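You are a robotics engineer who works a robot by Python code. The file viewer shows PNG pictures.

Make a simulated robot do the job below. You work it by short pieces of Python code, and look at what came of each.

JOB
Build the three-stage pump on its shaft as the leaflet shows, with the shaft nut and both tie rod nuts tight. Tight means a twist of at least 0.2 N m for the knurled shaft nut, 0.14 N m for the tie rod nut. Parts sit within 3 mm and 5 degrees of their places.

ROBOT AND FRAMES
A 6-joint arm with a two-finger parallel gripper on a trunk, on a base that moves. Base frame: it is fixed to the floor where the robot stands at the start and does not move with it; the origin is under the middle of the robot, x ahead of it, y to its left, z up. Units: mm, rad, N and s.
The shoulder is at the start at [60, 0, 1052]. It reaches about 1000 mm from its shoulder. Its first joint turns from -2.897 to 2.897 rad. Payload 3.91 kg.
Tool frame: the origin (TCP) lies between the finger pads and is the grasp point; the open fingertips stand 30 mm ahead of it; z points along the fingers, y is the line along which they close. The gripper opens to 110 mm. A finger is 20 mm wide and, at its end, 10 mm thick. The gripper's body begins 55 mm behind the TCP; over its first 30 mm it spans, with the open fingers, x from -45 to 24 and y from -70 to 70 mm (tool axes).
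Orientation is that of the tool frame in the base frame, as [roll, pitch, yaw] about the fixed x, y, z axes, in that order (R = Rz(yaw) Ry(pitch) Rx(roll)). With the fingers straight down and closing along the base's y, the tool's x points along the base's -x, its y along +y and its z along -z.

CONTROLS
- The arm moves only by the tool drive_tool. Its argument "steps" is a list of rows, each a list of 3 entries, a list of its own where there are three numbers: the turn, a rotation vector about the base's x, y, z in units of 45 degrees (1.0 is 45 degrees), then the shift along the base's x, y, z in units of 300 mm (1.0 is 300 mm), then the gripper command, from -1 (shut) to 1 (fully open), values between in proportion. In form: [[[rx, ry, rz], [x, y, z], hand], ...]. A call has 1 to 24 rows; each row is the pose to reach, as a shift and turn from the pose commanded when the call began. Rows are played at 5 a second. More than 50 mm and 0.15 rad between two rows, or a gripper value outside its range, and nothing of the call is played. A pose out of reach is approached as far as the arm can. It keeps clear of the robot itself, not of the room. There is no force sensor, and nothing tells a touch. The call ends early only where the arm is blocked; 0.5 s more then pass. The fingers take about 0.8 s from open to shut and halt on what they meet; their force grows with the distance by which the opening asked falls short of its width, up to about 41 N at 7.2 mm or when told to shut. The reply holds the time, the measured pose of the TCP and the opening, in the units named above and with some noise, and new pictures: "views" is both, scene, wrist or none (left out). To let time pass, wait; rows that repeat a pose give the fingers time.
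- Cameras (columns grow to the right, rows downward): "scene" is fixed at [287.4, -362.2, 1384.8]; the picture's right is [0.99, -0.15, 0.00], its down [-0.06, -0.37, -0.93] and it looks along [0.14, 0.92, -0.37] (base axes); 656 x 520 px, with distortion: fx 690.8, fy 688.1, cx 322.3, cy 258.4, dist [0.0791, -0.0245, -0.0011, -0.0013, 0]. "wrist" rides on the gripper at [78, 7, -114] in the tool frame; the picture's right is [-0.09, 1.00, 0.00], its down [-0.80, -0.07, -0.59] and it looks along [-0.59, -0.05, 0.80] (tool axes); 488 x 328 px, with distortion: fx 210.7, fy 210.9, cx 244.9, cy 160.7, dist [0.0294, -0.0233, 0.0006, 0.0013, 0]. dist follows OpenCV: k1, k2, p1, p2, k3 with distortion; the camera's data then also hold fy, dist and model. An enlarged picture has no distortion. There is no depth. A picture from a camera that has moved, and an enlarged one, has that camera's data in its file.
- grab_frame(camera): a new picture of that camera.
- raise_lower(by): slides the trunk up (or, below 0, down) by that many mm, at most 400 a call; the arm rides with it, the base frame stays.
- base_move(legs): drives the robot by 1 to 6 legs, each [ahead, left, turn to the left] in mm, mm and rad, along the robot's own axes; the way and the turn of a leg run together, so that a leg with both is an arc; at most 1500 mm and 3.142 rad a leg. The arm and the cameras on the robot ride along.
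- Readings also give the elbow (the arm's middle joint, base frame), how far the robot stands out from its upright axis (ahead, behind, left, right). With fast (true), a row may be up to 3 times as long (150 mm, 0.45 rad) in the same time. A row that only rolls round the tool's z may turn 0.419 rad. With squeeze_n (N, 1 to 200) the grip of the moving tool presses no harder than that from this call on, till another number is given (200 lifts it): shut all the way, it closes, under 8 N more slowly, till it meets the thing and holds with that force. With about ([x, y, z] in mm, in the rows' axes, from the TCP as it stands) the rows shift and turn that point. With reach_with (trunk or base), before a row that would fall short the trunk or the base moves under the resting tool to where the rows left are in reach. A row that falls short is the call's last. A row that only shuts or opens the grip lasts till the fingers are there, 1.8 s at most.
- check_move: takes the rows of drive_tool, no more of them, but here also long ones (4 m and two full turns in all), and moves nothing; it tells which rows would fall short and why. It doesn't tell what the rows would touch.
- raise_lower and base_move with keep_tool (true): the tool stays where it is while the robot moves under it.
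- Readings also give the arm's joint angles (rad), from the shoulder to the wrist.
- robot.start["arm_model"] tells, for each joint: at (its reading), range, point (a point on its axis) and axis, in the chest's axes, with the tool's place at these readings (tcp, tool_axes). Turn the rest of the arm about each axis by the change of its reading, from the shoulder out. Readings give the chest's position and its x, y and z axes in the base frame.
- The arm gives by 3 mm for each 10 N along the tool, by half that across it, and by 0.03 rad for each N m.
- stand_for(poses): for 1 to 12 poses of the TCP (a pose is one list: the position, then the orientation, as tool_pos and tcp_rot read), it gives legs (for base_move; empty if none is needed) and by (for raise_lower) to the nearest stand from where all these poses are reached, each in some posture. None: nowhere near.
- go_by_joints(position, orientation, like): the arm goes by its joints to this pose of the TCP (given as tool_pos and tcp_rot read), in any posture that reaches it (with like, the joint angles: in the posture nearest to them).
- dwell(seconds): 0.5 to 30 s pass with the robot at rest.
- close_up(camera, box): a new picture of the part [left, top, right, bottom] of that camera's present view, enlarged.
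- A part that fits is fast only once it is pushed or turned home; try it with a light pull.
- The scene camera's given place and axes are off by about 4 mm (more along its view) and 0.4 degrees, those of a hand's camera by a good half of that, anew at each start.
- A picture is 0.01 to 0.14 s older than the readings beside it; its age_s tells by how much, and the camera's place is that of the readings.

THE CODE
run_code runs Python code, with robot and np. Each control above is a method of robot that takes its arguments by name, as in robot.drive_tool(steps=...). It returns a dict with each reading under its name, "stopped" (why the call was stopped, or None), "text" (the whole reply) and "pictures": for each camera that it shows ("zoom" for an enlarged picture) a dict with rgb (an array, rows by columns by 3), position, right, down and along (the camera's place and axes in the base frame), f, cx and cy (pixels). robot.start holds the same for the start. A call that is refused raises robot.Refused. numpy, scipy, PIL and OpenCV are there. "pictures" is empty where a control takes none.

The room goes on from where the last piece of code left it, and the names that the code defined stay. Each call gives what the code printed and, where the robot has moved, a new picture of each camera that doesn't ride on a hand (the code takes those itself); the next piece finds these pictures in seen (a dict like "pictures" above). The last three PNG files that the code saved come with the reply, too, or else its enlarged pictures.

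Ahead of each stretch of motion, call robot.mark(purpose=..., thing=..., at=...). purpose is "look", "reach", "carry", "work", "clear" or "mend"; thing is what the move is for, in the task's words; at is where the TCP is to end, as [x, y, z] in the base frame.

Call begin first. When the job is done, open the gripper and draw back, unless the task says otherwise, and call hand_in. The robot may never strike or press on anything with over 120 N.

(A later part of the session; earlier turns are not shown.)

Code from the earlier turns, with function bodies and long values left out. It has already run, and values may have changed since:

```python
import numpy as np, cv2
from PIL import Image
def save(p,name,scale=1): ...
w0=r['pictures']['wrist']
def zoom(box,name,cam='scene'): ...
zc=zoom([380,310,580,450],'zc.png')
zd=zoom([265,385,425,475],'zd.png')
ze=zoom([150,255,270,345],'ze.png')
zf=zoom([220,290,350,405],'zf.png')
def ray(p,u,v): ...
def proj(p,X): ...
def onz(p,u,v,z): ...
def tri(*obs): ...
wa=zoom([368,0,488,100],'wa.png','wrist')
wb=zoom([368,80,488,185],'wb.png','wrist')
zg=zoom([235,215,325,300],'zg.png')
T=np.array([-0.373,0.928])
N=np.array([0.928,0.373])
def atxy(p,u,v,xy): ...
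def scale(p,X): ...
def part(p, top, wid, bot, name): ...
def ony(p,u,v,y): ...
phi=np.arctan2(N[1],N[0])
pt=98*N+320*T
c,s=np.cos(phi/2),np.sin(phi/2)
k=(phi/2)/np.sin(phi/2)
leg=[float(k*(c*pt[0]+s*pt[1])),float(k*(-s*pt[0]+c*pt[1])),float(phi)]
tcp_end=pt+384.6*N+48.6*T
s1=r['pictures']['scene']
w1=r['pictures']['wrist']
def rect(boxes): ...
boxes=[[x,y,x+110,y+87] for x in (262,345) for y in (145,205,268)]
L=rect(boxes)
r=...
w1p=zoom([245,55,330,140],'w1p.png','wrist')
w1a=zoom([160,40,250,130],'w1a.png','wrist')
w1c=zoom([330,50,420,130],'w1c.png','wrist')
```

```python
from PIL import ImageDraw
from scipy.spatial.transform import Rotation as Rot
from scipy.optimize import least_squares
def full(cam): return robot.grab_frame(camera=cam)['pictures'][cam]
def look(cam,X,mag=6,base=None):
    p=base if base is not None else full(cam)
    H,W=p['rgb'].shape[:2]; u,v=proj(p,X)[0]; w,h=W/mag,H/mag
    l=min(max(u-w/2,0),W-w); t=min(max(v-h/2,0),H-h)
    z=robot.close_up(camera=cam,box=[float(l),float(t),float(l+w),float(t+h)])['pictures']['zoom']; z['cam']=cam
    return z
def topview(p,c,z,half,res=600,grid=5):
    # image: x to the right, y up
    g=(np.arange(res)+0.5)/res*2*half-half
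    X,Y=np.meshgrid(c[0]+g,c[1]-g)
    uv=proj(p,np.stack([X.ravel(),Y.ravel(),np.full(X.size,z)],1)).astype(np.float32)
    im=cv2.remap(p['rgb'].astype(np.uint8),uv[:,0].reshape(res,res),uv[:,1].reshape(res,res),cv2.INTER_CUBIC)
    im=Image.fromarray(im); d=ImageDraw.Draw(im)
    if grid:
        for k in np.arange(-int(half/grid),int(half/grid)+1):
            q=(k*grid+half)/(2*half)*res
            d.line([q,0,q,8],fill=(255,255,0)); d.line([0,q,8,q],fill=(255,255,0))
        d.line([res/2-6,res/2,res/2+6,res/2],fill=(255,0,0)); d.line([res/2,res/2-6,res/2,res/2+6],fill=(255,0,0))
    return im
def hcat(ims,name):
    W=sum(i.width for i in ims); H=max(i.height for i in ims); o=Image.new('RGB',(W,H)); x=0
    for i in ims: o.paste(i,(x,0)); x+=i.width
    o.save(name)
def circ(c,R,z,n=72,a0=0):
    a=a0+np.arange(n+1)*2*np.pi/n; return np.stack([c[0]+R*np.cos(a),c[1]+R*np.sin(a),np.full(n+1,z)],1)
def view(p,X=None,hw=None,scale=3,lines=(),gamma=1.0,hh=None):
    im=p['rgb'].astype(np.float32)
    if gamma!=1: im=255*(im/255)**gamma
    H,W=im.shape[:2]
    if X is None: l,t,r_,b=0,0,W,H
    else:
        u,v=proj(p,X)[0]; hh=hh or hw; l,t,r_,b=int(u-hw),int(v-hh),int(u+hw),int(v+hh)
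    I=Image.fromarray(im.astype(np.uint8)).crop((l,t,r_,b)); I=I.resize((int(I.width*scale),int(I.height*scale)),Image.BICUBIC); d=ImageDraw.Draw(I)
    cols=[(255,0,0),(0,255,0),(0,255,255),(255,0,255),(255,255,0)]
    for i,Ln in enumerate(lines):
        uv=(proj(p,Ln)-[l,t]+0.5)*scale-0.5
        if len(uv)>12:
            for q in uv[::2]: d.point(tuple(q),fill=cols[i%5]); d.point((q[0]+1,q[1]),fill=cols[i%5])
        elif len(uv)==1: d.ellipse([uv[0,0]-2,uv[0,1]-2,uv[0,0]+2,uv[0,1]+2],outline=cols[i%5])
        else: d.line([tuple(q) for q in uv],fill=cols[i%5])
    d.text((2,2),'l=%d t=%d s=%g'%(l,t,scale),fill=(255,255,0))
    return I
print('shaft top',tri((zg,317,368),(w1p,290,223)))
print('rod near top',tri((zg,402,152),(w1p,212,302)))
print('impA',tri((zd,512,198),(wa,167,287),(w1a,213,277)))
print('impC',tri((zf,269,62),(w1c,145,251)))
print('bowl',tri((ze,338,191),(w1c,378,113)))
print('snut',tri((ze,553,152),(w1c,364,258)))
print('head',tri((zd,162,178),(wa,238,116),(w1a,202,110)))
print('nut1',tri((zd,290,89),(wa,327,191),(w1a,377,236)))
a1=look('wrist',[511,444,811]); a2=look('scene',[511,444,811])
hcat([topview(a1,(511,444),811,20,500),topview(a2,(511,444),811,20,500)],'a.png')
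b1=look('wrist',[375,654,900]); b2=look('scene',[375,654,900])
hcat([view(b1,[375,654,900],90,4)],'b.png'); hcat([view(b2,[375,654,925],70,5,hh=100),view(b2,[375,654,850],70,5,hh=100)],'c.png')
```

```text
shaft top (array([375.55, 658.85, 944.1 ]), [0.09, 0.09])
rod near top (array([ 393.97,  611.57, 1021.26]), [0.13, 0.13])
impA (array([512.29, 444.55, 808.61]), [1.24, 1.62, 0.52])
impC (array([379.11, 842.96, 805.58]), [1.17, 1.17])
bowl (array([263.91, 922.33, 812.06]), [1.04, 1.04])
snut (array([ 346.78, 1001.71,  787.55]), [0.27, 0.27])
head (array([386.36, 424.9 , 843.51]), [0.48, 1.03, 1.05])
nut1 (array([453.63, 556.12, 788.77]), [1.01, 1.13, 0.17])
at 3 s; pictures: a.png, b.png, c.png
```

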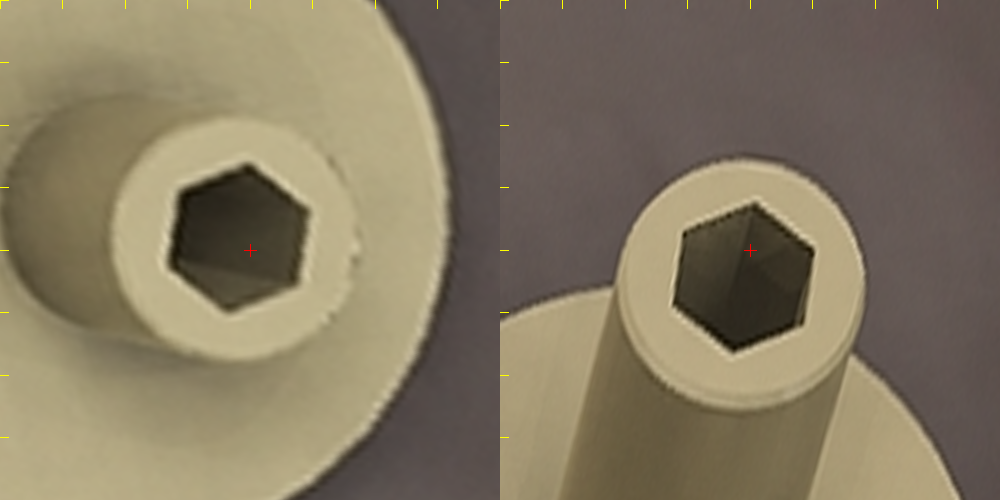

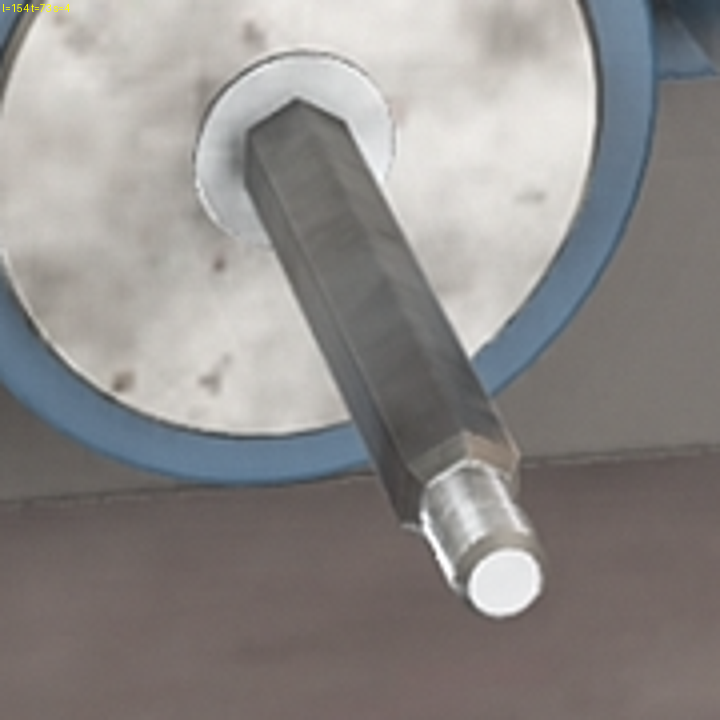

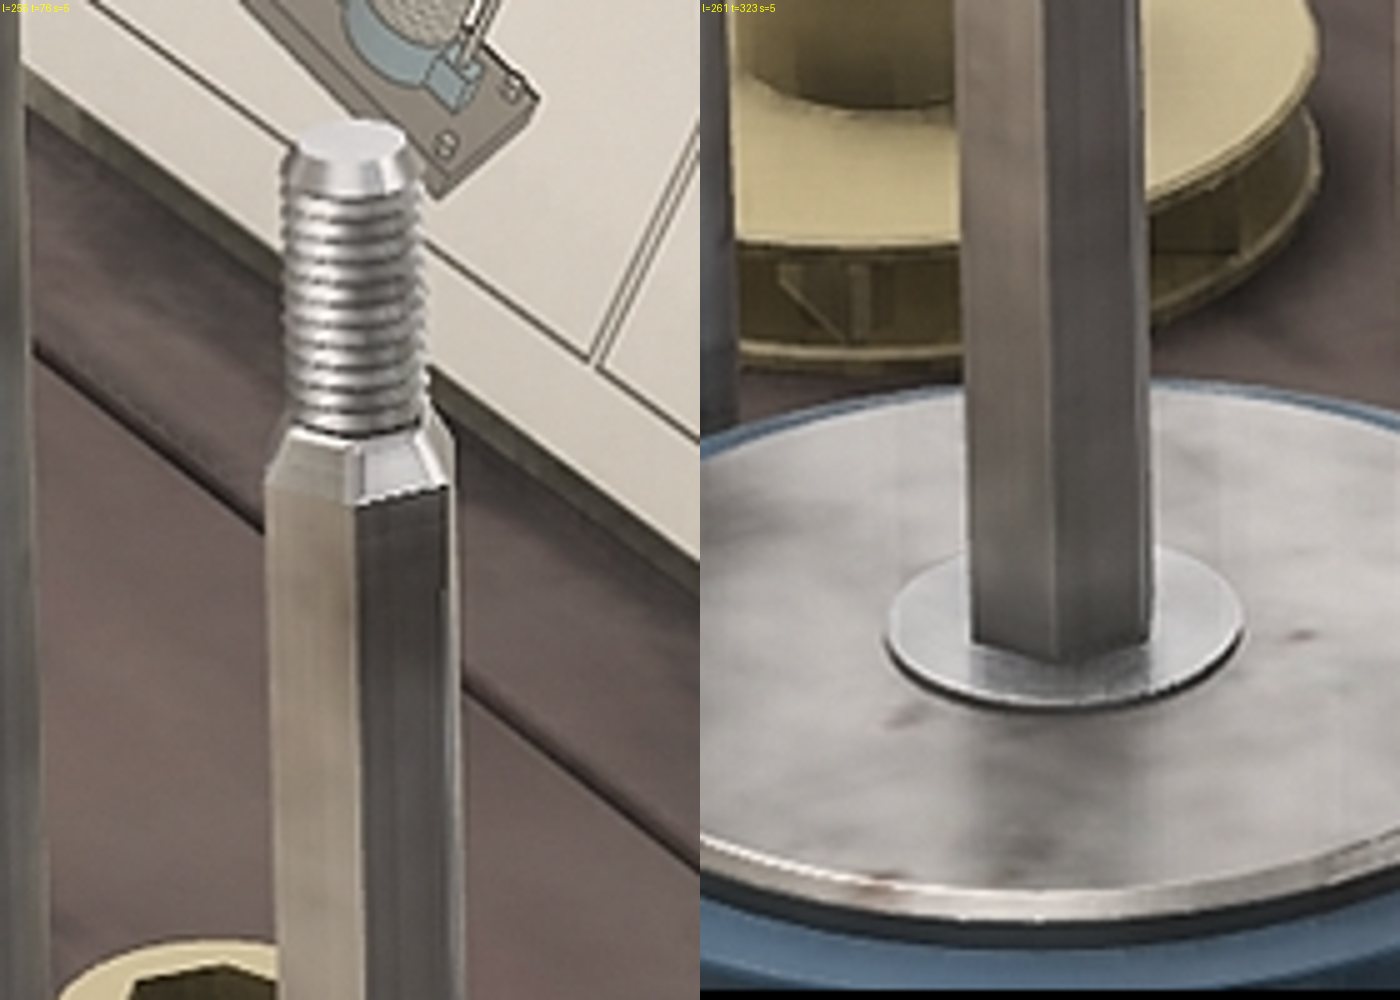

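```python
for i in range(4):
    r=robot.dwell(seconds=0.5); p=full('wrist')
    print(r['tool_pos'],r['tcp_rot'],r['joint angles'],r['chest position'],r['chest axes'][2],'|',p['position'].tolist(),p['right'].tolist(),p['along'].tolist())
```

```text
[311.8, 524.8, 1235.9] [-3.14, 0.001, -2.765] [-0.314, 0.021, 0.0, 1.532, 0.009, 1.585, 0.314] [-32.3, 345.0, 1053.7] [-0.0038, 0.0097, 0.9999] | [236.3, 502.3, 1348.0] [-0.2857, 0.9584, -0.0012] [0.5709, 0.1691, -0.8034]
[311.8, 524.8, 1235.9] [-3.14, 0.001, -2.765] [-0.314, 0.021, 0.0, 1.532, 0.009, 1.585, 0.314] [-32.3, 345.0, 1053.7] [-0.0038, 0.0097, 0.9999] | [236.3, 502.3, 1348.0] [-0.2857, 0.9584, -0.0012] [0.571, 0.1692, -0.8033]
[311.8, 524.8, 1235.9] [-3.14, 0.001, -2.765] [-0.314, 0.021, 0.0, 1.532, 0.009, 1.585, 0.314] [-32.3, 345.0, 1053.7] [-0.0038, 0.0097, 0.9999] | [236.3, 502.3, 1348.0] [-0.2857, 0.9584, -0.0012] [0.5709, 0.1692, -0.8033]
[311.8, 524.8, 1235.9] [-3.14, 0.001, -2.765] [-0.314, 0.021, 0.0, 1.532, 0.009, 1.585, 0.314] [-32.3, 345.0, 1053.7] [-0.0038, 0.0097, 0.9999] | [236.3, 502.3, 1348.0] [-0.2857, 0.9584, -0.0012] [0.5709, 0.1692, -0.8033]
at 5 s; pictures: scene
```

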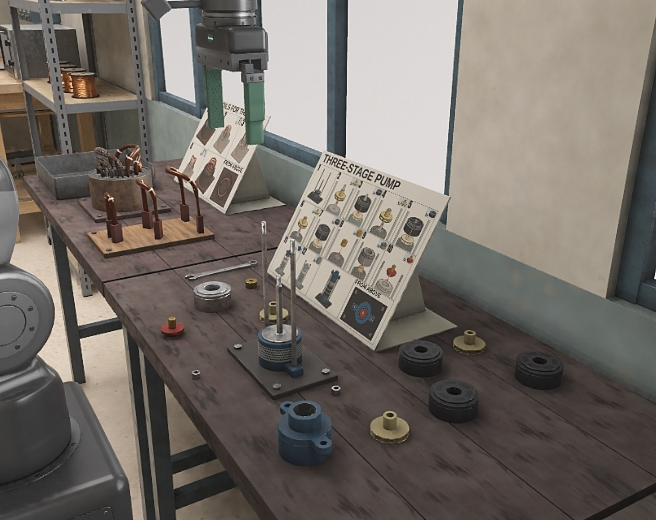

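```python
def Ryaw(deg):
    a=np.radians(deg); x=np.array([np.cos(a),np.sin(a),0]); z=np.array([0,0,-1.]); return np.stack([x,np.cross(z,x),z],1)
def Rread(r): return Rot.from_euler('xyz',r['tcp_rot']).as_matrix()
def yawof(R): return np.degrees(np.arctan2(R[1,0],R[0,0]))
class S: pass
st=S(); st.p=np.array(r['tool_pos'],float); st.yaw=yawof(Rread(r))%360; st.g=110.; st.log=[]
def gcmd(w): return float(np.clip(-1+2*w/110,-1,1))
def plan(wps,step=45,astep=8.0,blend=25,ease=True,vend=None):
    # wps: list of (x,y,z,yaw,grip); corners are rounded; returns absolute rows
    P=[np.r_[st.p,st.yaw,st.g]]+[np.array(w,float) for w in wps]
    def ln(a,b): return max(np.linalg.norm(b[:3]-a[:3])/step,abs(b[3]-a[3])/astep,1e-6)
    pts=[P[0]]
    for i in range(1,len(P)-1):
        a,b,c=P[i-1],P[i],P[i+1]; bl=blend[i-1] if hasattr(blend,'__len__') else blend
        f1=min(0.5,bl/max(np.linalg.norm(b[:3]-a[:3]),1e-6)); f2=min(0.5,bl/max(np.linalg.norm(c[:3]-b[:3]),1e-6))
        q0=b+(a-b)*f1; q2=b+(c-b)*f2
        for t in np.linspace(0,1,15): pts.append((1-t)**2*q0+2*t*(1-t)*b+t*t*q2)
    pts.append(P[-1]); pts=np.array(pts)
    s=np.r_[0,np.cumsum([ln(pts[i],pts[i+1]) for i in range(len(pts)-1)])]; Ls=s[-1]
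    if ease:
        for n in range(2,200):
            v=np.minimum(1,np.minimum((np.arange(n)+1)/2.5,(n-np.arange(n))/3.0))
            if v.sum()>=Ls: break
    else:
        n=max(1,int(np.ceil(Ls))); v=np.ones(n)
    ss=np.cumsum(v)/v.sum()*Ls
    return [np.array([np.interp(q,s,pts[:,k]) for k in range(5)]) for q in ss]
def torows(ab):
    return [[[0.,0.,float((a[3]-st.yaw)/45)],[float(q) for q in (a[:3]-st.p)/300],gcmd(a[4])] for a in ab]
def play(ab,quiet=False,**kw):
    for i in range(0,len(ab),24):
        ch=ab[i:i+24]; r=robot.drive_tool(steps=torows(ch),**kw)
        st.p=np.array(ch[-1][:3],float); st.yaw=float(ch[-1][3]); st.g=float(ch[-1][4]); st.r=r
        if r['stopped']: print('STOPPED',r['text']); return r
    if not quiet: report(r)
    return r
def camtcp(p):
    Rc=np.stack([p['right'],p['down'],p['along']],1); R=Rc@RM.T
    return np.array(p['position'])-R@PM,R
RM=Ryaw(180).T@np.stack([w0['right'],w0['down'],w0['along']],1); PM=np.array([78,7,-114.])
def report(r):
    p=full('wrist'); X,R=camtcp(p); Rr=Rread(r)
    e=np.degrees(Rot.from_matrix(R@Ryaw(st.yaw).T).as_rotvec()); er=np.degrees(Rot.from_matrix(Rr@Ryaw(st.yaw).T).as_rotvec())
    st.log.append((st.p.copy(),st.yaw,np.array(r['tool_pos']),Rr,X,R)); st.w=p
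    print('t',r['clock'],'cmd',st.p,round(st.yaw,1),'| read-cmd',np.array(r['tool_pos'])-st.p,er,'| cam-cmd',X-st.p,e,'| grip',r['grip_width'],'q',r['joint angles'])
def go(wps,step=45,astep=8.0,blend=25,ease=True,**kw): return play(plan(wps,step,astep,blend,ease),**kw)
def chk(wps,**k):
    ab=plan(wps,**k); idx=np.unique(np.linspace(0,len(ab)-1,min(24,len(ab))).round().astype(int))
    print(len(ab),'rows;',robot.check_move(steps=torows([ab[i] for i in idx]))['text'])
print(st.p,st.yaw,RM)
wp=[(490,450,1010,111.9,60),(512,444.5,875,111.9,45)]
chk(wp,blend=60)
robot.mark(purpose='reach',thing='first impeller',at=[512,444.5,829])
r=go(wp,blend=60)
wA=st.w; save(wA,'w.png',2)
gA=look('scene',st.p+[0,0,60],3); save(gA,'g.png',1.5)
```

```text
[ 311.8  524.8 1235.9] 201.57716964632738 [[-0.09 -0.8  -0.59]
 [ 1.   -0.07 -0.05]
 [ 0.   -0.6   0.8 ]]
16 rows; every row is in reach
t 9.3 cmd [512.  444.5 875. ] 111.9 | read-cmd [-1.2 -1.7 -2.5] [-0.34  0.08  0.17] | cam-cmd [-0.05 -2.2  -2.8 ] [-0.22 -0.03  0.31] | grip 44.8 q [0.089, 0.834, 0.0, 1.576, 0.007, 0.733, 1.468]
at 9 s; pictures: scene, w.png, g.png
```

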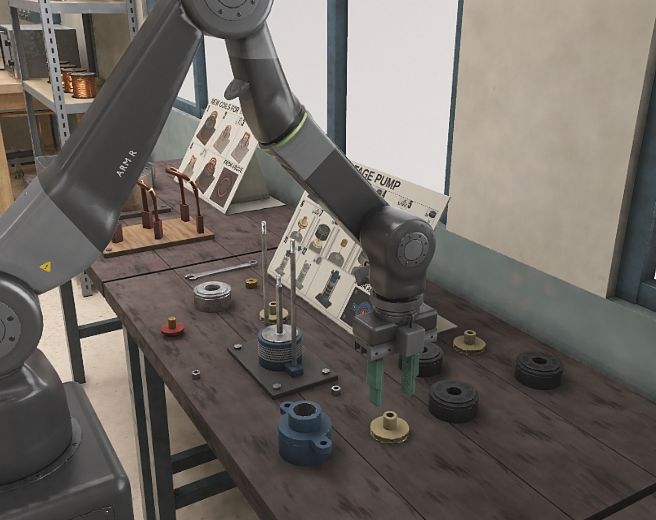

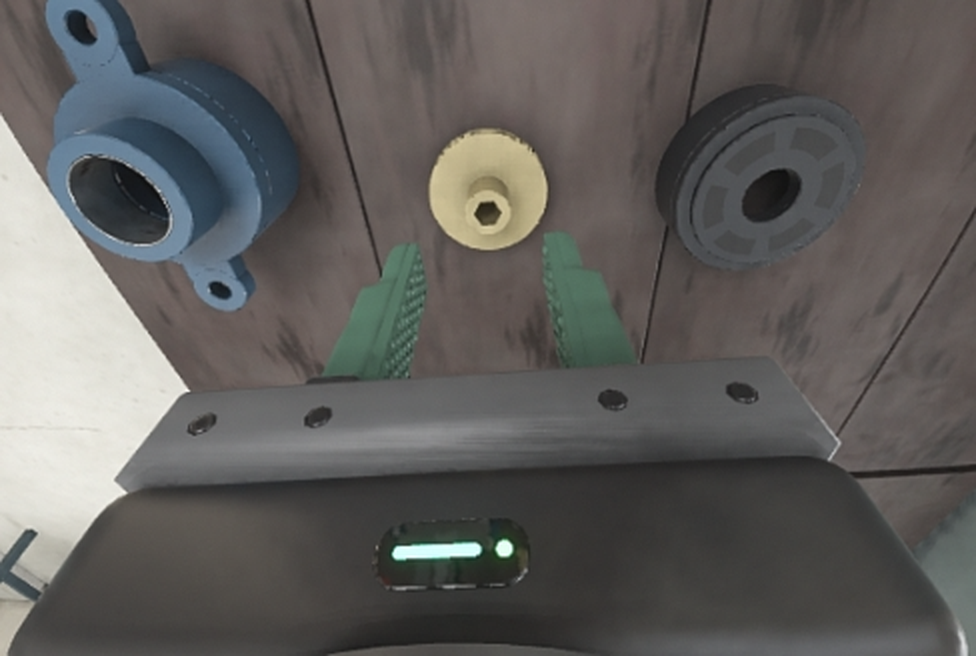

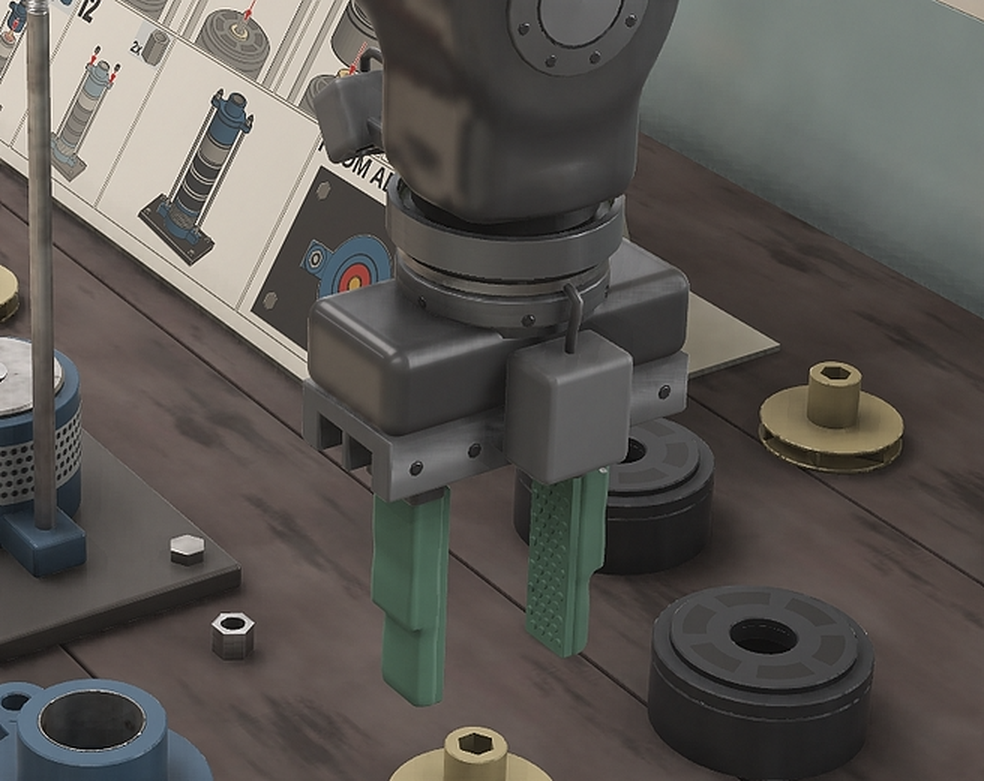

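```python
from scipy.ndimage import map_coordinates, gaussian_filter, gaussian_filter1d
def samp(p,X):
    if '_g' not in p: p['_g']=[gaussian_filter(p['rgb'][...,k].astype(float),0.6) for k in range(3)]
    uv=proj(p,X); H,W=p['rgb'].shape[:2]
    ok=(uv[:,0]>1)&(uv[:,0]<W-2)&(uv[:,1]>1)&(uv[:,1]<H-2)
    return np.stack([map_coordinates(g,[uv[:,1],uv[:,0]],order=1,mode='nearest') for g in p['_g']],1),ok
def fitring(p,c,R,z,hexa=None,arcs=None,win=(1.5,0.8,0.5),fixR=False,sign=0,n=120):
    # circle (or hexagon with apothem R, a vertex at hexa deg) in the plane z
    q=np.array([c[0],c[1],R,hexa if hexa is not None else 0.],float)
    A=np.arange(n)*360/n
    if arcs: A=np.array([a for a in A if any((a-a0)%360<=(a1-a0) for a0,a1 in arcs)])
    def rad(a,q):
        if hexa is None: return np.full(len(a),q[2])
        return q[2]/np.cos(np.radians((a-q[3])%60-30))
    for w in win:
        a=A if hexa is None else A[np.abs((A-q[3])%60-30)<22]
        t=np.linspace(-w,w,41); rr=rad(a,q)[:,None]+t[None]
        u=np.stack([np.cos(np.radians(a)),np.sin(np.radians(a))],1)
        X=np.concatenate([q[:2]+rr[...,None]*u[:,None],np.full(rr.shape+(1,),z)],2)
        I,ok=samp(p,X.reshape(-1,3)); I=I.reshape(len(a),41,3); ok=ok.reshape(len(a),41).all(1)
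        G=np.gradient(gaussian_filter1d(I,1.5,axis=1),axis=1)
        g=np.linalg.norm(G,axis=2) if sign==0 else sign*G.sum(2)
        k=g.argmax(1); m=ok&(k>0)&(k<40); E=X[np.arange(len(a)),k][m][:,:2]
        def res(v):
            v=v.copy()
            if fixR: v[2]=R
            d=E-v[:2]; return np.r_[np.hypot(*d.T)-rad(np.degrees(np.arctan2(d[:,1],d[:,0])),v),1e-4*(v[3]-q[3])]
        o=least_squares(res,q,loss='cauchy',f_scale=0.12); q=o.x
        if fixR: q[2]=R
    return dict(X=np.array([q[0],q[1],z]),R=round(q[2],2),hex=round(q[3],1),n=int(m.sum()),mad=round(float(np.median(np.abs(o.fun))),3),uv=proj(p,[q[0],q[1],z])[0],p=p)
def pr(n,f): print(n,f['X'],'R',f['R'],'hex',f['hex'],'n',f['n'],'mad',f['mad'])
a3=look('wrist',[512,444,809],base=wA); h3=look('wrist',[386,425,843],4,base=wA); d3=look('wrist',[621,486,811],4,base=wA)
hcat([topview(a3,(512,444.5),809,30,500),topview(h3,(386.4,425),843.5,60,500),topview(d3,(621,486),811,45,500)],'a.png')
fA=look('scene',st.p+[0,0,-5],6); save(fA,'f.png',1.5)
fw=look('wrist',st.p+[0,0,-25],3.5,base=wA); save(fw,'fw.png',2)
def intool(p,u,v,axis,val,X0,R):
    o,d=ray(p,u,v); o=R.T@(o-X0); d=R.T@d; return o+d*(val-o[axis])/d[axis]
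X0,R0=camtcp(wA)
for n,(u,v,ax,val) in dict(boxTL=(549,380,0,-45),boxTR=(633,358,0,-45),boxBL=(548,483,0,-45),boxBR=(628,460,0,-45),railL=(391,500,0,-22),railR=(687,408,0,-22),housL=(398,358,0,-22),housR=(688,280,0,-22)).items():
    print(n,intool(gA,u/1.5,v/1.5,ax,val,X0,R0))
```

```text
boxTL [-45.   -15.69 -92.57]
boxTR [-45.    14.74 -91.33]
boxBL [-45.   -14.19 -58.79]
boxBR [-45.    15.18 -57.73]
railL [-22.   -52.97 -53.44]
railR [-22.    57.   -52.48]
housL [-22.   -51.95 -99.12]
housR [-22.    53.96 -96.68]
at 9 s; pictures: a.png, f.png, fw.png
```

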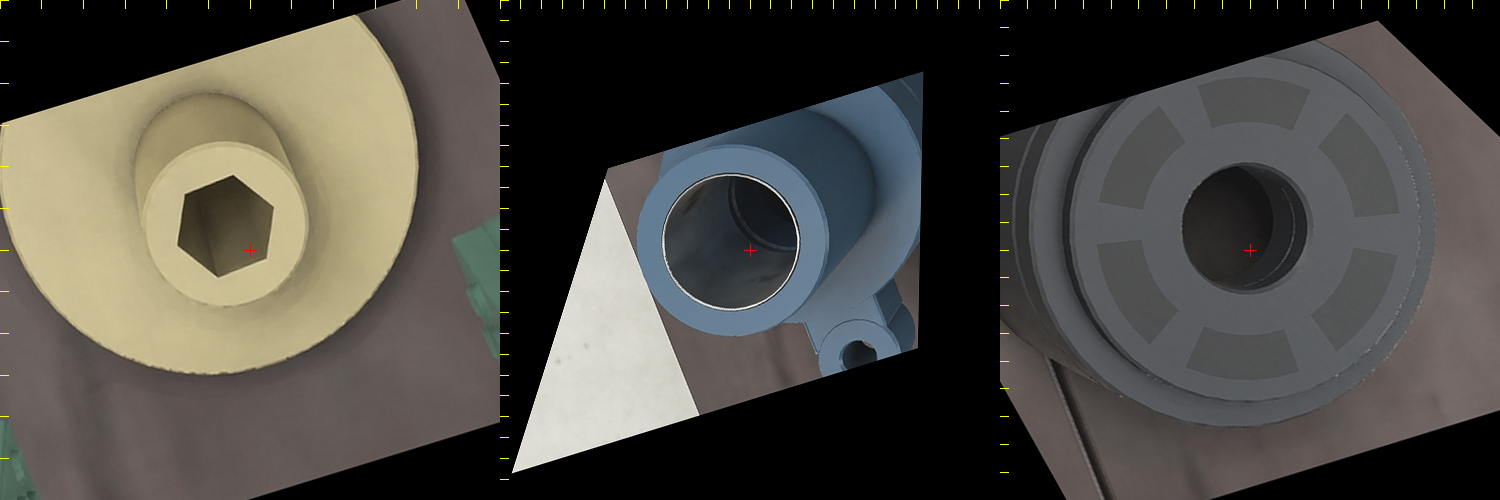

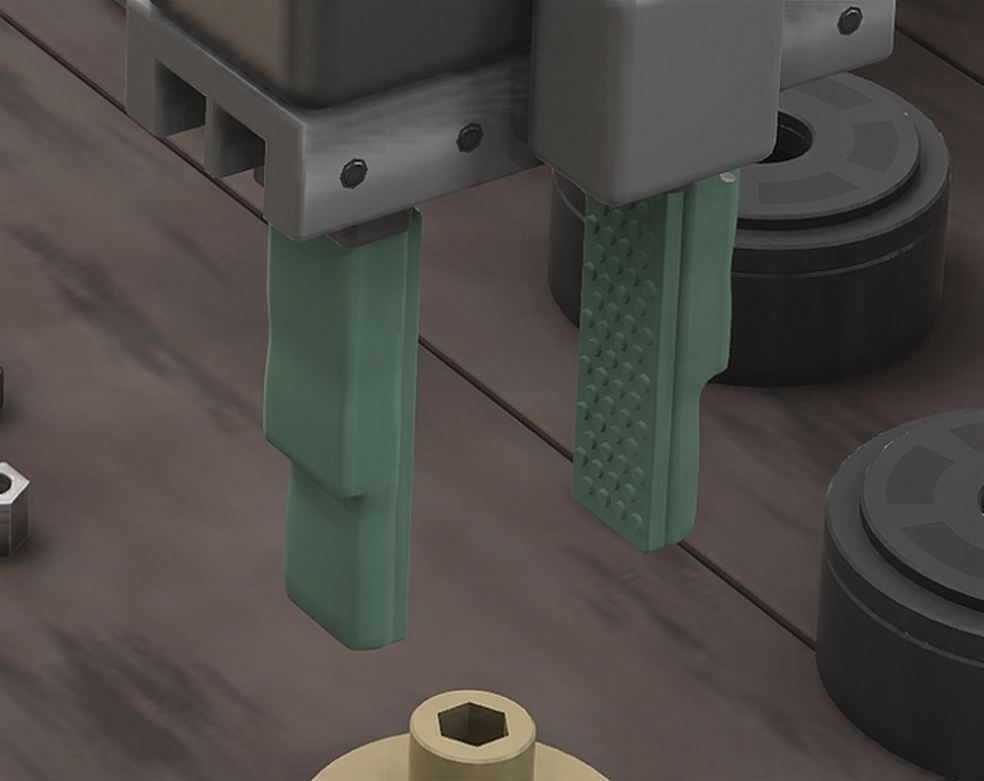

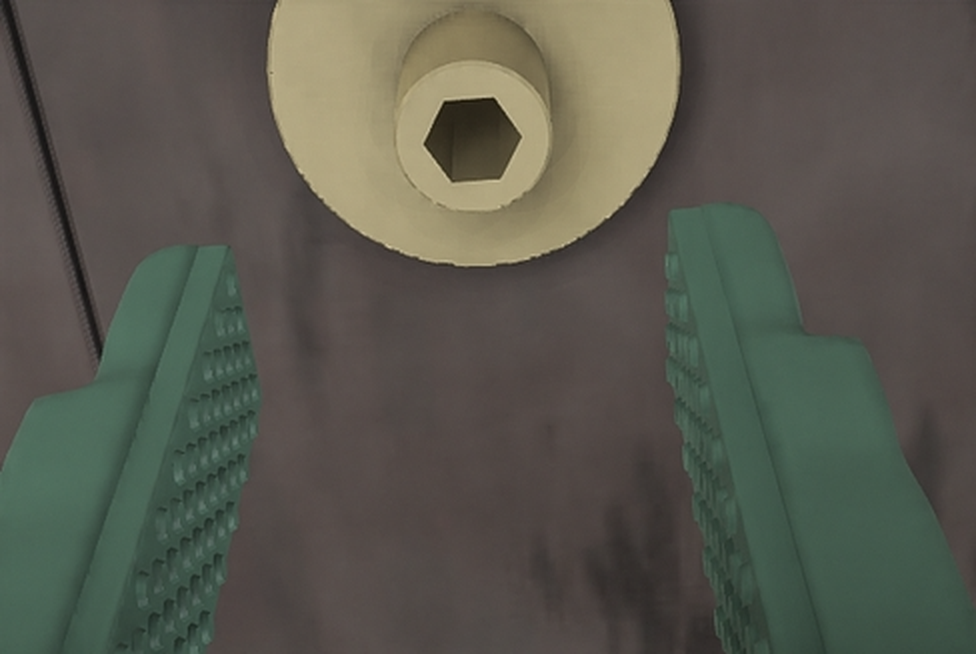

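```python
OBS=[]  # (name, picture, uv, sigma_px)
def add(name,p,uv,sig=0.7): OBS.append((name,p,np.array(uv,float),sig))
def addring(name,p,uv0,z,R,**k):
    c=onz(p,uv0[0],uv0[1],z); f=fitring(p,c,R,z,**k); pr(name,f); add(name,p,f['uv'],0.5); return f
fa=addring('impA',a3,proj(a3,[509.1,447.4,809])[0],809,5.3,hexa=22)
addring('impA',a1,proj(a1,[510,445,811])[0],809,5.3,hexa=22)
addring('impA',a2,proj(a2,[510.5,441.8,811])[0],809,5.3,hexa=22)
addring('impA',wa,(167,287),809,5.3,hexa=22)
addring('head',h3,proj(h3,[381.8,427,843.5])[0],843.5,16.2)
addring('head',zd,(162,178),843.5,16.2); addring('head',wa,(238,116),843.5,16.2); addring('head',w1a,(202,110),843.5,16.2)
addring('dif1',d3,proj(d3,[620.5,490,811])[0],811,11.5)
addring('dif1',zc,(243,298),811,11.5); addring('dif1',wb,(180,144),811,11.5)
addring('dif2',zc,(135,160),811,11.5); addring('dif2',wb,(339,119),811,11.5)
addring('dif3',zc,(524,196),811,11.5); addring('dif3',wb,(186,282),811,11.5)
addring('impB',zc,(297,104),809,5.3,hexa=22); addring('impB',wb,(336,212),809,5.3,hexa=22)
addring('impC',zf,(269,62),809,5.3,hexa=22); addring('impC',w1c,(145,251),809,5.3,hexa=22)
addring('bowl',ze,(338,191),818,16); addring('bowl',w1c,(378,113),818,16)
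add('snut',ze,(553,152)); add('snut',w1c,(364,258))
add('nut1',zd,(290,89)); add('nut1',wa,(327,191)); add('nut1',w1a,(377,236)); add('nut1',w1p,(66,190))
add('shaft',b1,(154+505/4-0.4,73+582/4-0.4),0.5); add('shaft',b2,(255+351/5-0.4,76+143/5-0.4),0.5)
add('rodn',zg,(402,152)); add('rodn',w1p,(212,302))
add('bolt1',zd,(47,77)); add('bolt1',wa,(423,44)); add('bolt1',w1a,(436,118)); add('bolt1',w1p,(128,69))
add('bolt2',zd,(248,16)); add('bolt2',wa,(403,174)); add('bolt2',w1a,(442,244)); add('bolt2',w1p,(135,201))
add('bolt3',zf,(115,251)); add('bolt3',w1p,(365,46))
add('earN',zd,(239,313)); add('earN',wa,(136,150)); add('earN',w1a,(133,109)); add('earN',h3,proj(h3,[386.4+(859-750)*0.24,425-(355-250)*0.24,843.5])[0],1.5)
add('earF',zd,(91,160)); add('earF',wa,(298,73)); add('earF',w1a,(287,94))
print(proj(b1,[375,654,900]),proj(b2,[375,654,925]))
X0,R0=camtcp(wA)
for n,(p,u,v,ax,val) in dict(L=(fw,229/2,246/2,2,30),R=(fw,669/2,210/2,2,30),sL=(fA,407/1.5,639/1.5,0,-10),sR=(fA,647/1.5,552/1.5,0,-10),sR2=(fA,572/1.5,494/1.5,0,10)).items():
    print(n,intool(p,u,v,ax,val,X0,R0))
```

```text
impA [509.08 447.34 809.  ] R 5.4 hex 21.8 n 90 mad 0.017
impA [511.08 444.71 809.  ] R 5.32 hex 21.3 n 90 mad 0.048
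impA [511.27 444.58 809.  ] R 5.32 hex 21.8 n 90 mad 0.032
impA [513.27 442.82 809.  ] R 5.2 hex 18.6 n 84 mad 0.115
head [381.76 426.85 843.5 ] R 15.93 hex 0.0 n 120 mad 0.077
head [386.46 426.25 843.5 ] R 15.57 hex 0.0 n 120 mad 0.087
head [387.65 424.01 843.5 ] R 15.61 hex 0.0 n 120 mad 0.114
head [385.55 424.8  843.5 ] R 15.6 hex 0.0 n 120 mad 0.083
dif1 [620.01 489.98 811.  ] R 11.28 hex 0.0 n 120 mad 0.07
dif1 [620.27 487.06 811.  ] R 10.98 hex 0.0 n 120 mad 0.135
dif1 [623.71 485.54 811.  ] R 11.03 hex 0.0 n 120 mad 0.219
dif2 [607.55 616.64 811.  ] R 10.99 hex 0.0 n 120 mad 0.183
dif2 [611.52 617.23 811.  ] R 11.12 hex 0.0 n 120 mad 0.232
dif3 [786.07 552.72 811.  ] R 10.87 hex 0.0 n 120 mad 0.172
dif3 [790.77 552.39 811.  ] R 10.88 hex 0.0 n 120 mad 0.248
impB [710.55 664.75 809.  ] R 5.41 hex 29.4 n 84 mad 0.207
impB [715.93 666.66 809.  ] R 5.45 hex 25.3 n 90 mad 0.262
impC [377.54 835.24 809.  ] R 6.97 hex 19.7 n 84 mad 0.218
impC [379.48 840.64 809.  ] R 5.21 hex 14.8 n 90 mad 0.147
bowl [264.88 908.67 818.  ] R 15.5 hex 0.0 n 120 mad 0.176
bowl [263.29 917.04 818.  ] R 16.09 hex 0.0 n 120 mad 0.122
[[244.52 163.51]] [[325.48 176.56]]
L [  9.97 -26.24  30.  ]
R [ 9.95 20.67 30.  ]
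sL [-10.   -22.73  32.12]
sR [-10.    23.42  32.06]
sR2 [10.   23.93 32.53]
at 9 s; pictures: none, as the robot has not moved
```

```python
TOOLOBS=[]  # (picture, wrist picture that gives the pose, uv, point in tool, sigma, uses pad offset sign)
TOOLOBS+= [(fw,wA,(229/2-.25,246/2-.25),(10,-22.4,30),0.8),(fw,wA,(669/2-.25,210/2-.25),(10,22.4,30),0.8),
           (fA,wA,(407/1.5,639/1.5),(-10,-22.4,30),1.2),(fA,wA,(647/1.5,552/1.5),(-10,22.4,30),1.2),(fA,wA,(572/1.5,494/1.5),(10,22.4,30),1.2)]
RAD=[]
for nm,p,z,R,hx in [('impA',a3,809,5.3,22),('impA',a1,809,5.3,22),('impA',a2,809,5.3,22),('head',h3,843.5,15.7,None),('head',zd,843.5,15.7,None),('head',w1a,843.5,15.7,None),('head',wa,843.5,15.7,None),('dif1',d3,811,11,None),('dif1',zc,811,11,None)]:
    uv=[o[2] for o in OBS if o[0]==nm and o[1] is p][0]; f=fitring(p,onz(p,uv[0],uv[1],z),R,z,hexa=hx)
    RAD.append((nm,p,f['R']/(p['position'][2]-z),0.03 if p in () else 0.04))
def isw(p): return abs(p['position'][1]+362.2)>0.5
def vkey(p): return tuple(np.round(p['position']/3).astype(int))
def corrected(p,x,views):
    q=dict(p); Rc=np.stack([p['right'],p['down'],p['along']],1); o=np.array(p['position'],float)
    if isw(p):
        X,R=camtcp(p); k=views.get(vkey(p))
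        if k is not None: X=X+x[12+6*k:15+6*k]; R=Rot.from_rotvec(x[15+6*k:18+6*k]*1e-3).as_matrix()@R
        o=X+R@(PM+x[6:9]); Rc=R@Rot.from_rotvec(x[9:12]*1e-3).as_matrix()@RM; q['tcp']=X; q['Rt']=R
    else:
        o=o+x[:3]; Rc=Rot.from_rotvec(x[3:6]*1e-3).as_matrix()@Rc
    q['position']=o; q['right'],q['down'],q['along']=Rc.T; q['corr']=True
    return q
def bundle(sv=0.6,sr=1.5,extra=None):
    views={}
    for o in OBS:
        if isw(o[1]): views.setdefault(vkey(o[1]),len(views))
    for o in TOOLOBS: views.setdefault(vkey(o[1]),len(views))
    names=sorted({o[0] for o in OBS}); n0=12+6*len(views)
    X0=np.array([tri(*[(o[1],o[2][0],o[2][1]) for o in OBS if o[0]==n])[0] for n in names])
    rn=sorted({o[0] for o in RAD})
    x0=np.r_[np.zeros(n0),X0.ravel(),0.7,[10.]*len(rn)]
    def res(x,ret=False):
        P=dict(zip(names,x[n0:n0+3*len(names)].reshape(-1,3))); pad=x[n0+3*len(names)]; RR=dict(zip(rn,x[n0+3*len(names)+1:])); cache={}
        def cp(p):
            if id(p) not in cache: cache[id(p)]=corrected(p,x,views)
            return cache[id(p)]
        out=[(proj(cp(p),P[n])[0]-uv)/s for n,p,uv,s in OBS]
        for p,w,uv,pt,s in TOOLOBS:
            W=cp(w); pt=np.array(pt,float); pt[1]+=np.sign(pt[1])*pad
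            out.append((proj(cp(p),W['tcp']+W['Rt']@pt)[0]-uv)/s)
        for n,p,ratio,s in RAD: out.append([(ratio*(cp(p)['position'][2]-P[n][2])-RR[n])/s])
        for a,b in [('impA','impB'),('impA','impC'),('dif1','dif2'),('dif1','dif3'),('bolt1','bolt2'),('bolt1','bolt3'),('earN','earF'),('nut1','nut2'),('rodn','rodf')]:
            if a in P and b in P: out.append([(P[a][2]-P[b][2])/0.2])
        if extra: out+=extra(P)
        if ret: return P,out,pad,RR
        pri=[x[:3]/4,x[3:6]/6,x[6:9]/2.3,x[9:12]/3.5,[(pad-0.7)/0.5]]+[np.r_[x[12+6*k:15+6*k]/sv,x[15+6*k:18+6*k]/sr] for k in range(len(views))]
        return np.concatenate([np.ravel(o) for o in out+pri])
    o=least_squares(res,x0,loss='soft_l1',f_scale=2.0)
    P,out,pad,RR=res(o.x,True)
    print('cost',round(o.cost,1),'scene',o.x[:6],'wrist',o.x[6:12],'pad',round(pad,2),RR)
    for k,i in views.items(): print('  view',np.array(k)*3,o.x[12+6*i:18+6*i])
    for ob,e in zip(OBS,out):
        if np.abs(e).max()>2.5: print('  bad',ob[0],ob[1]['position'],e)
    print('  tool res',np.round(out[len(OBS):len(OBS)+len(TOOLOBS)],1).tolist())
    st.x=o.x; st.views=views; st.P=P
    for n in names: print(n,P[n])
    return P
P=bundle()
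def cc(p): return p if p.get('corr') else corrected(p,st.x,st.views)
print('tcp now',cc(wA)['tcp'],yawof(cc(wA)['Rt']))
```

```text
cost 35.9 scene [ 0.11 -5.48  1.35  2.08 -2.    2.83] wrist [-0.56  2.63  1.53  1.02 -0.93 -3.88] pad 0.81 {'dif1': np.float64(11.089252742112787), 'head': np.float64(15.610948508355488), 'impA': np.float64(5.344226742273716)}
  view [489 519 987] [ 0.2  -0.58 -0.76 -1.48 -0.25 -0.1 ]
  view [ 237  504 1347] [ 0.07 -0.16  0.28 -0.93 -0.32  0.14]
  view [ 309   54 1350] [-0.28  1.02  0.36  1.    1.1   0.77]
  bad impC [ 236.2  502.5 1347.9] [ 0.86 -5.77]
  tool res [[-0.2, -0.6], [-0.1, 0.4], [0.0, -0.3], [0.6, 0.5], [-0.5, -0.2]]
bolt1 [360.   573.56 793.07]
bolt2 [443.68 606.85 793.05]
bolt3 [304.48 712.55 793.01]
bowl [262.19 919.81 815.06]
dif1 [621.65 490.3  810.31]
dif2 [608.75 621.47 810.3 ]
dif3 [788.96 557.79 810.3 ]
earF [367.07 474.4  820.42]
earN [404.85 381.36 820.4 ]
head [386.19 427.26 843.17]
impA [511.99 447.43 807.87]
impB [713.05 671.71 807.86]
impC [376.61 841.79 807.93]
nut1 [452.42 558.5  788.66]
rodn [ 392.63  613.58 1022.38]
shaft [374.31 660.12 945.38]
snut [344.4  999.17 791.17]
tcp now [512.15 441.72 871.44] 112.19889041316337
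at 9 s; pictures: none, as the robot has not moved
```

```python
OBS[:]=[o for o in OBS if not(o[0]=='impC' and o[1] is zf)]
add('impC',zf,(269,62),1.0)
def cw(p):
    # corrected picture, without the per-view term
    return p if p.get('corr') else corrected(p,st.x,{})
def report(r):
    p=full('wrist'); q=cw(p); X,R=q['tcp'],q['Rt']; Rr=Rread(r)
    e=np.degrees(Rot.from_matrix(R@Ryaw(st.yaw).T).as_rotvec()); er=np.degrees(Rot.from_matrix(Rr@Ryaw(st.yaw).T).as_rotvec())
    st.log.append((st.p.copy(),st.yaw,np.array(r['tool_pos']),Rr,X,R)); st.w=p
    print('t',r['clock'],'cmd',st.p,round(st.yaw,1),'| read-cmd',np.array(r['tool_pos'])-st.p,er,'| cam-cmd',X-st.p,e,'| grip',r['grip_width'],'q',r['joint angles'])
st.p=cc(wA)['tcp'].copy(); st.yaw=112.2
robot.mark(purpose='reach',thing='first impeller',at=[512,447.4,829])
ab=plan([(512.0,447.4,829,75.0,36)])
ab+= [np.r_[ab[-1][:4],0.]]
r=play(ab)
wB=st.w
a4=look('wrist',[512,447.4,808],4,base=wB); a5=look('scene',[512,447.4,810],6)
f=fitring(cw(a4),(512,447.4),5.3,807.9,hexa=22); pr('hub',f)
save(a4,'a.png',2); save(a5,'b.png',1.5)
```

```text
t 11.6 cmd [512.  447.4 829. ] 75.0 | read-cmd [-1.6  2.1  0.9] [-0.17  0.01 -0.17] | cam-cmd [-0.49  0.53  1.75] [-0.17 -0.18 -0.23] | grip 18.6 q [0.077, 0.92, 0.0, 1.578, 0.01, 0.644, 2.129]
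hub [511.31 446.9  807.9 ] R 5.44 hex 22.1 n 84 mad 0.024
at 12 s; pictures: scene, a.png, b.png
```

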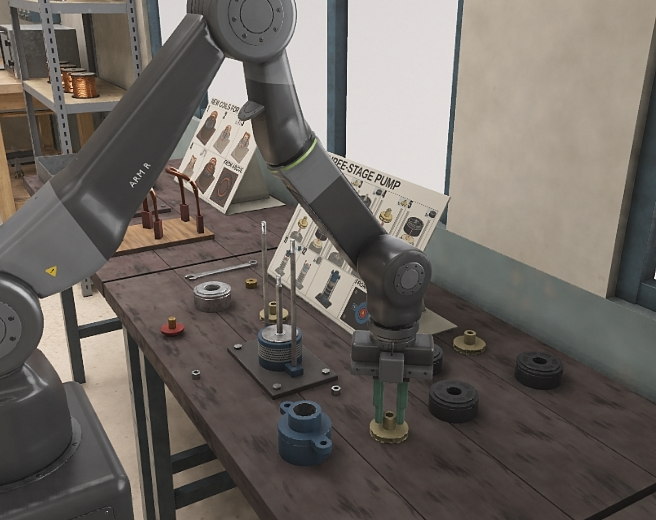

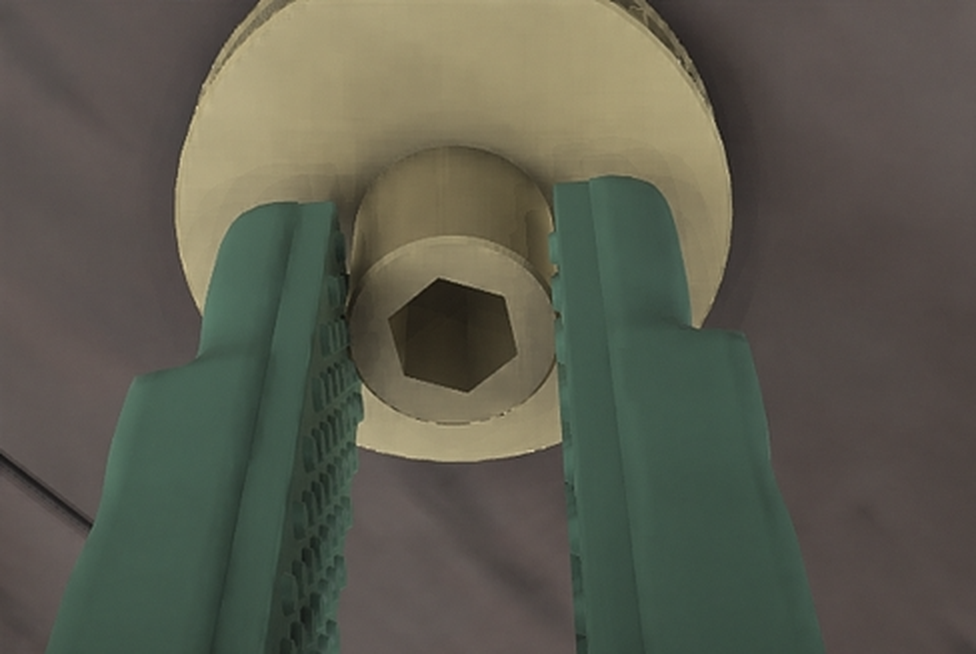

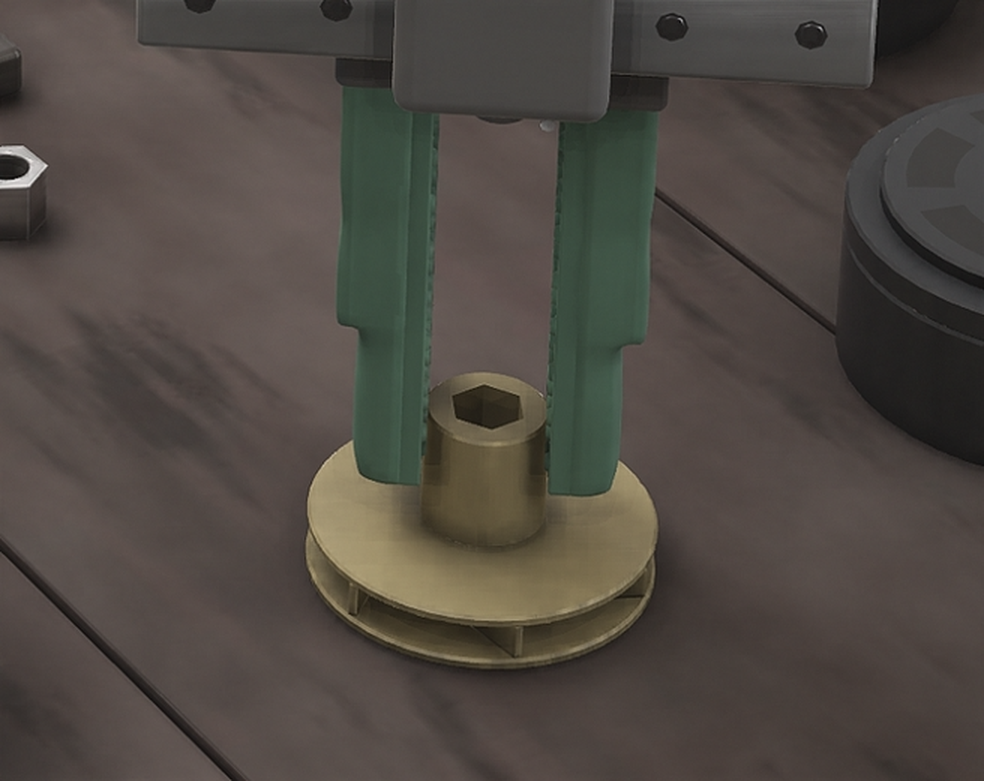

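```python
add('impA2',a4,f['uv'],0.5); RAD.append(('impA2',a4,f['R']/(cw(a4)['position'][2]-807.9),0.03))
f5=fitring(cw(a5),(511.5,447.5),5.3,807.9,hexa=22); pr('hub scene',f5); add('impA2',a5,f5['uv'],0.5)
TOOLOBS+=[(a4,wB,(334/2-.25,202/2-.25),(10,-9.3,30),1.0),(a4,wB,(555/2-.25,183/2-.25),(10,9.3,30),1.0),(a5,wB,(420/1.5,485/1.5),(-10,-9.3,30),1.5),(a5,wB,(551/1.5,494/1.5),(-10,9.3,30),1.5)]
P=bundle(sv=0.8,extra=lambda P:[[(P['impA'][2]-P['impA2'][2])/0.1]])
W=cc(wB); print('tcp',W['tcp'],'hub in tool',W['Rt'].T@(P['impA2']-W['tcp']))
wp=[(512,447.4,960,75,0),(440,560,1100,75,0),(374.3,660.1,1098,75,0)]
chk(wp,blend=60)
robot.mark(purpose='carry',thing='first impeller',at=[374.3,660.1,893])
r=go(wp,blend=60); wC=st.w
c1=look('wrist',[374.3,660.1,930],5,base=wC); save(wC,'w.png',2); save(c1,'a.png',2)
```

```text
hub scene [511.42 447.82 807.9 ] R 5.38 hex 21.3 n 90 mad 0.036
cost 33.2 scene [-0.11 -5.21  0.99  2.85 -1.62  2.09] wrist [-0.6   2.57  1.59  0.73 -1.04 -3.03] pad 0.85 {'dif1': np.float64(11.073497678096336), 'head': np.float64(15.590823383765795), 'impA': np.float64(5.337386226030854), 'impA2': np.float64(5.376509940504268)}
  view [489 519 987] [ 0.23 -0.67 -0.22 -1.54 -0.28 -0.01]
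  view [ 237  504 1347] [ 0.35 -0.25  0.46 -0.84 -0.29  0.03]
  view [ 309   54 1350] [-0.51  1.51  0.53  0.79  1.16  0.77]
  view [537 522 945] [-0.08 -0.06 -0.88 -0.01 -0.04  0.05]
  bad impC [ 287.4 -362.2 1384.8] [ 4.5  -0.42]
  tool res [[0.0, -0.6], [0.7, 0.1], [0.0, -0.0], [0.8, 0.5], [-0.3, -0.1], [-0.1, -0.3], [-0.4, 0.5], [-0.1, -0.1], [-1.1, -0.4]]
bolt1 [360.21 573.38 793.96]
bolt2 [443.82 606.57 793.93]
bolt3 [304.85 712.38 793.91]
bowl [262.77 919.01 816.39]
dif1 [621.55 490.06 810.97]
dif2 [608.82 621.24 810.97]
dif3 [788.78 557.38 810.95]
earF [367.21 474.43 821.07]
earN [404.87 381.4  821.04]
head [386.27 427.3  843.79]
impA [511.95 447.32 808.53]
impA2 [511.44 447.69 808.54]
impB [713.08 671.37 808.52]
impC [378.43 842.17 808.55]
nut1 [452.52 558.31 789.47]
rodn [ 392.9   613.27 1023.02]
shaft [374.6  659.78 946.16]
snut [344.91 998.1  792.62]
tcp [511.43 447.88 829.87] hub in tool [-0.13 -0.02 21.33]
12 rows; every row is in reach
t 14.4 cmd [ 374.3  660.1 1098. ] 75.0 | read-cmd [-1.5  2.3  1.5] [-0.17  0.01 -0.17] | cam-cmd [-1.91  2.07  1.3 ] [-0.01 -0.05 -0.28] | grip 18.6 q [-0.464, 0.407, 0.0, 1.485, 0.007, 1.246, 2.679]
at 14 s; pictures: scene, w.png, a.png
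```

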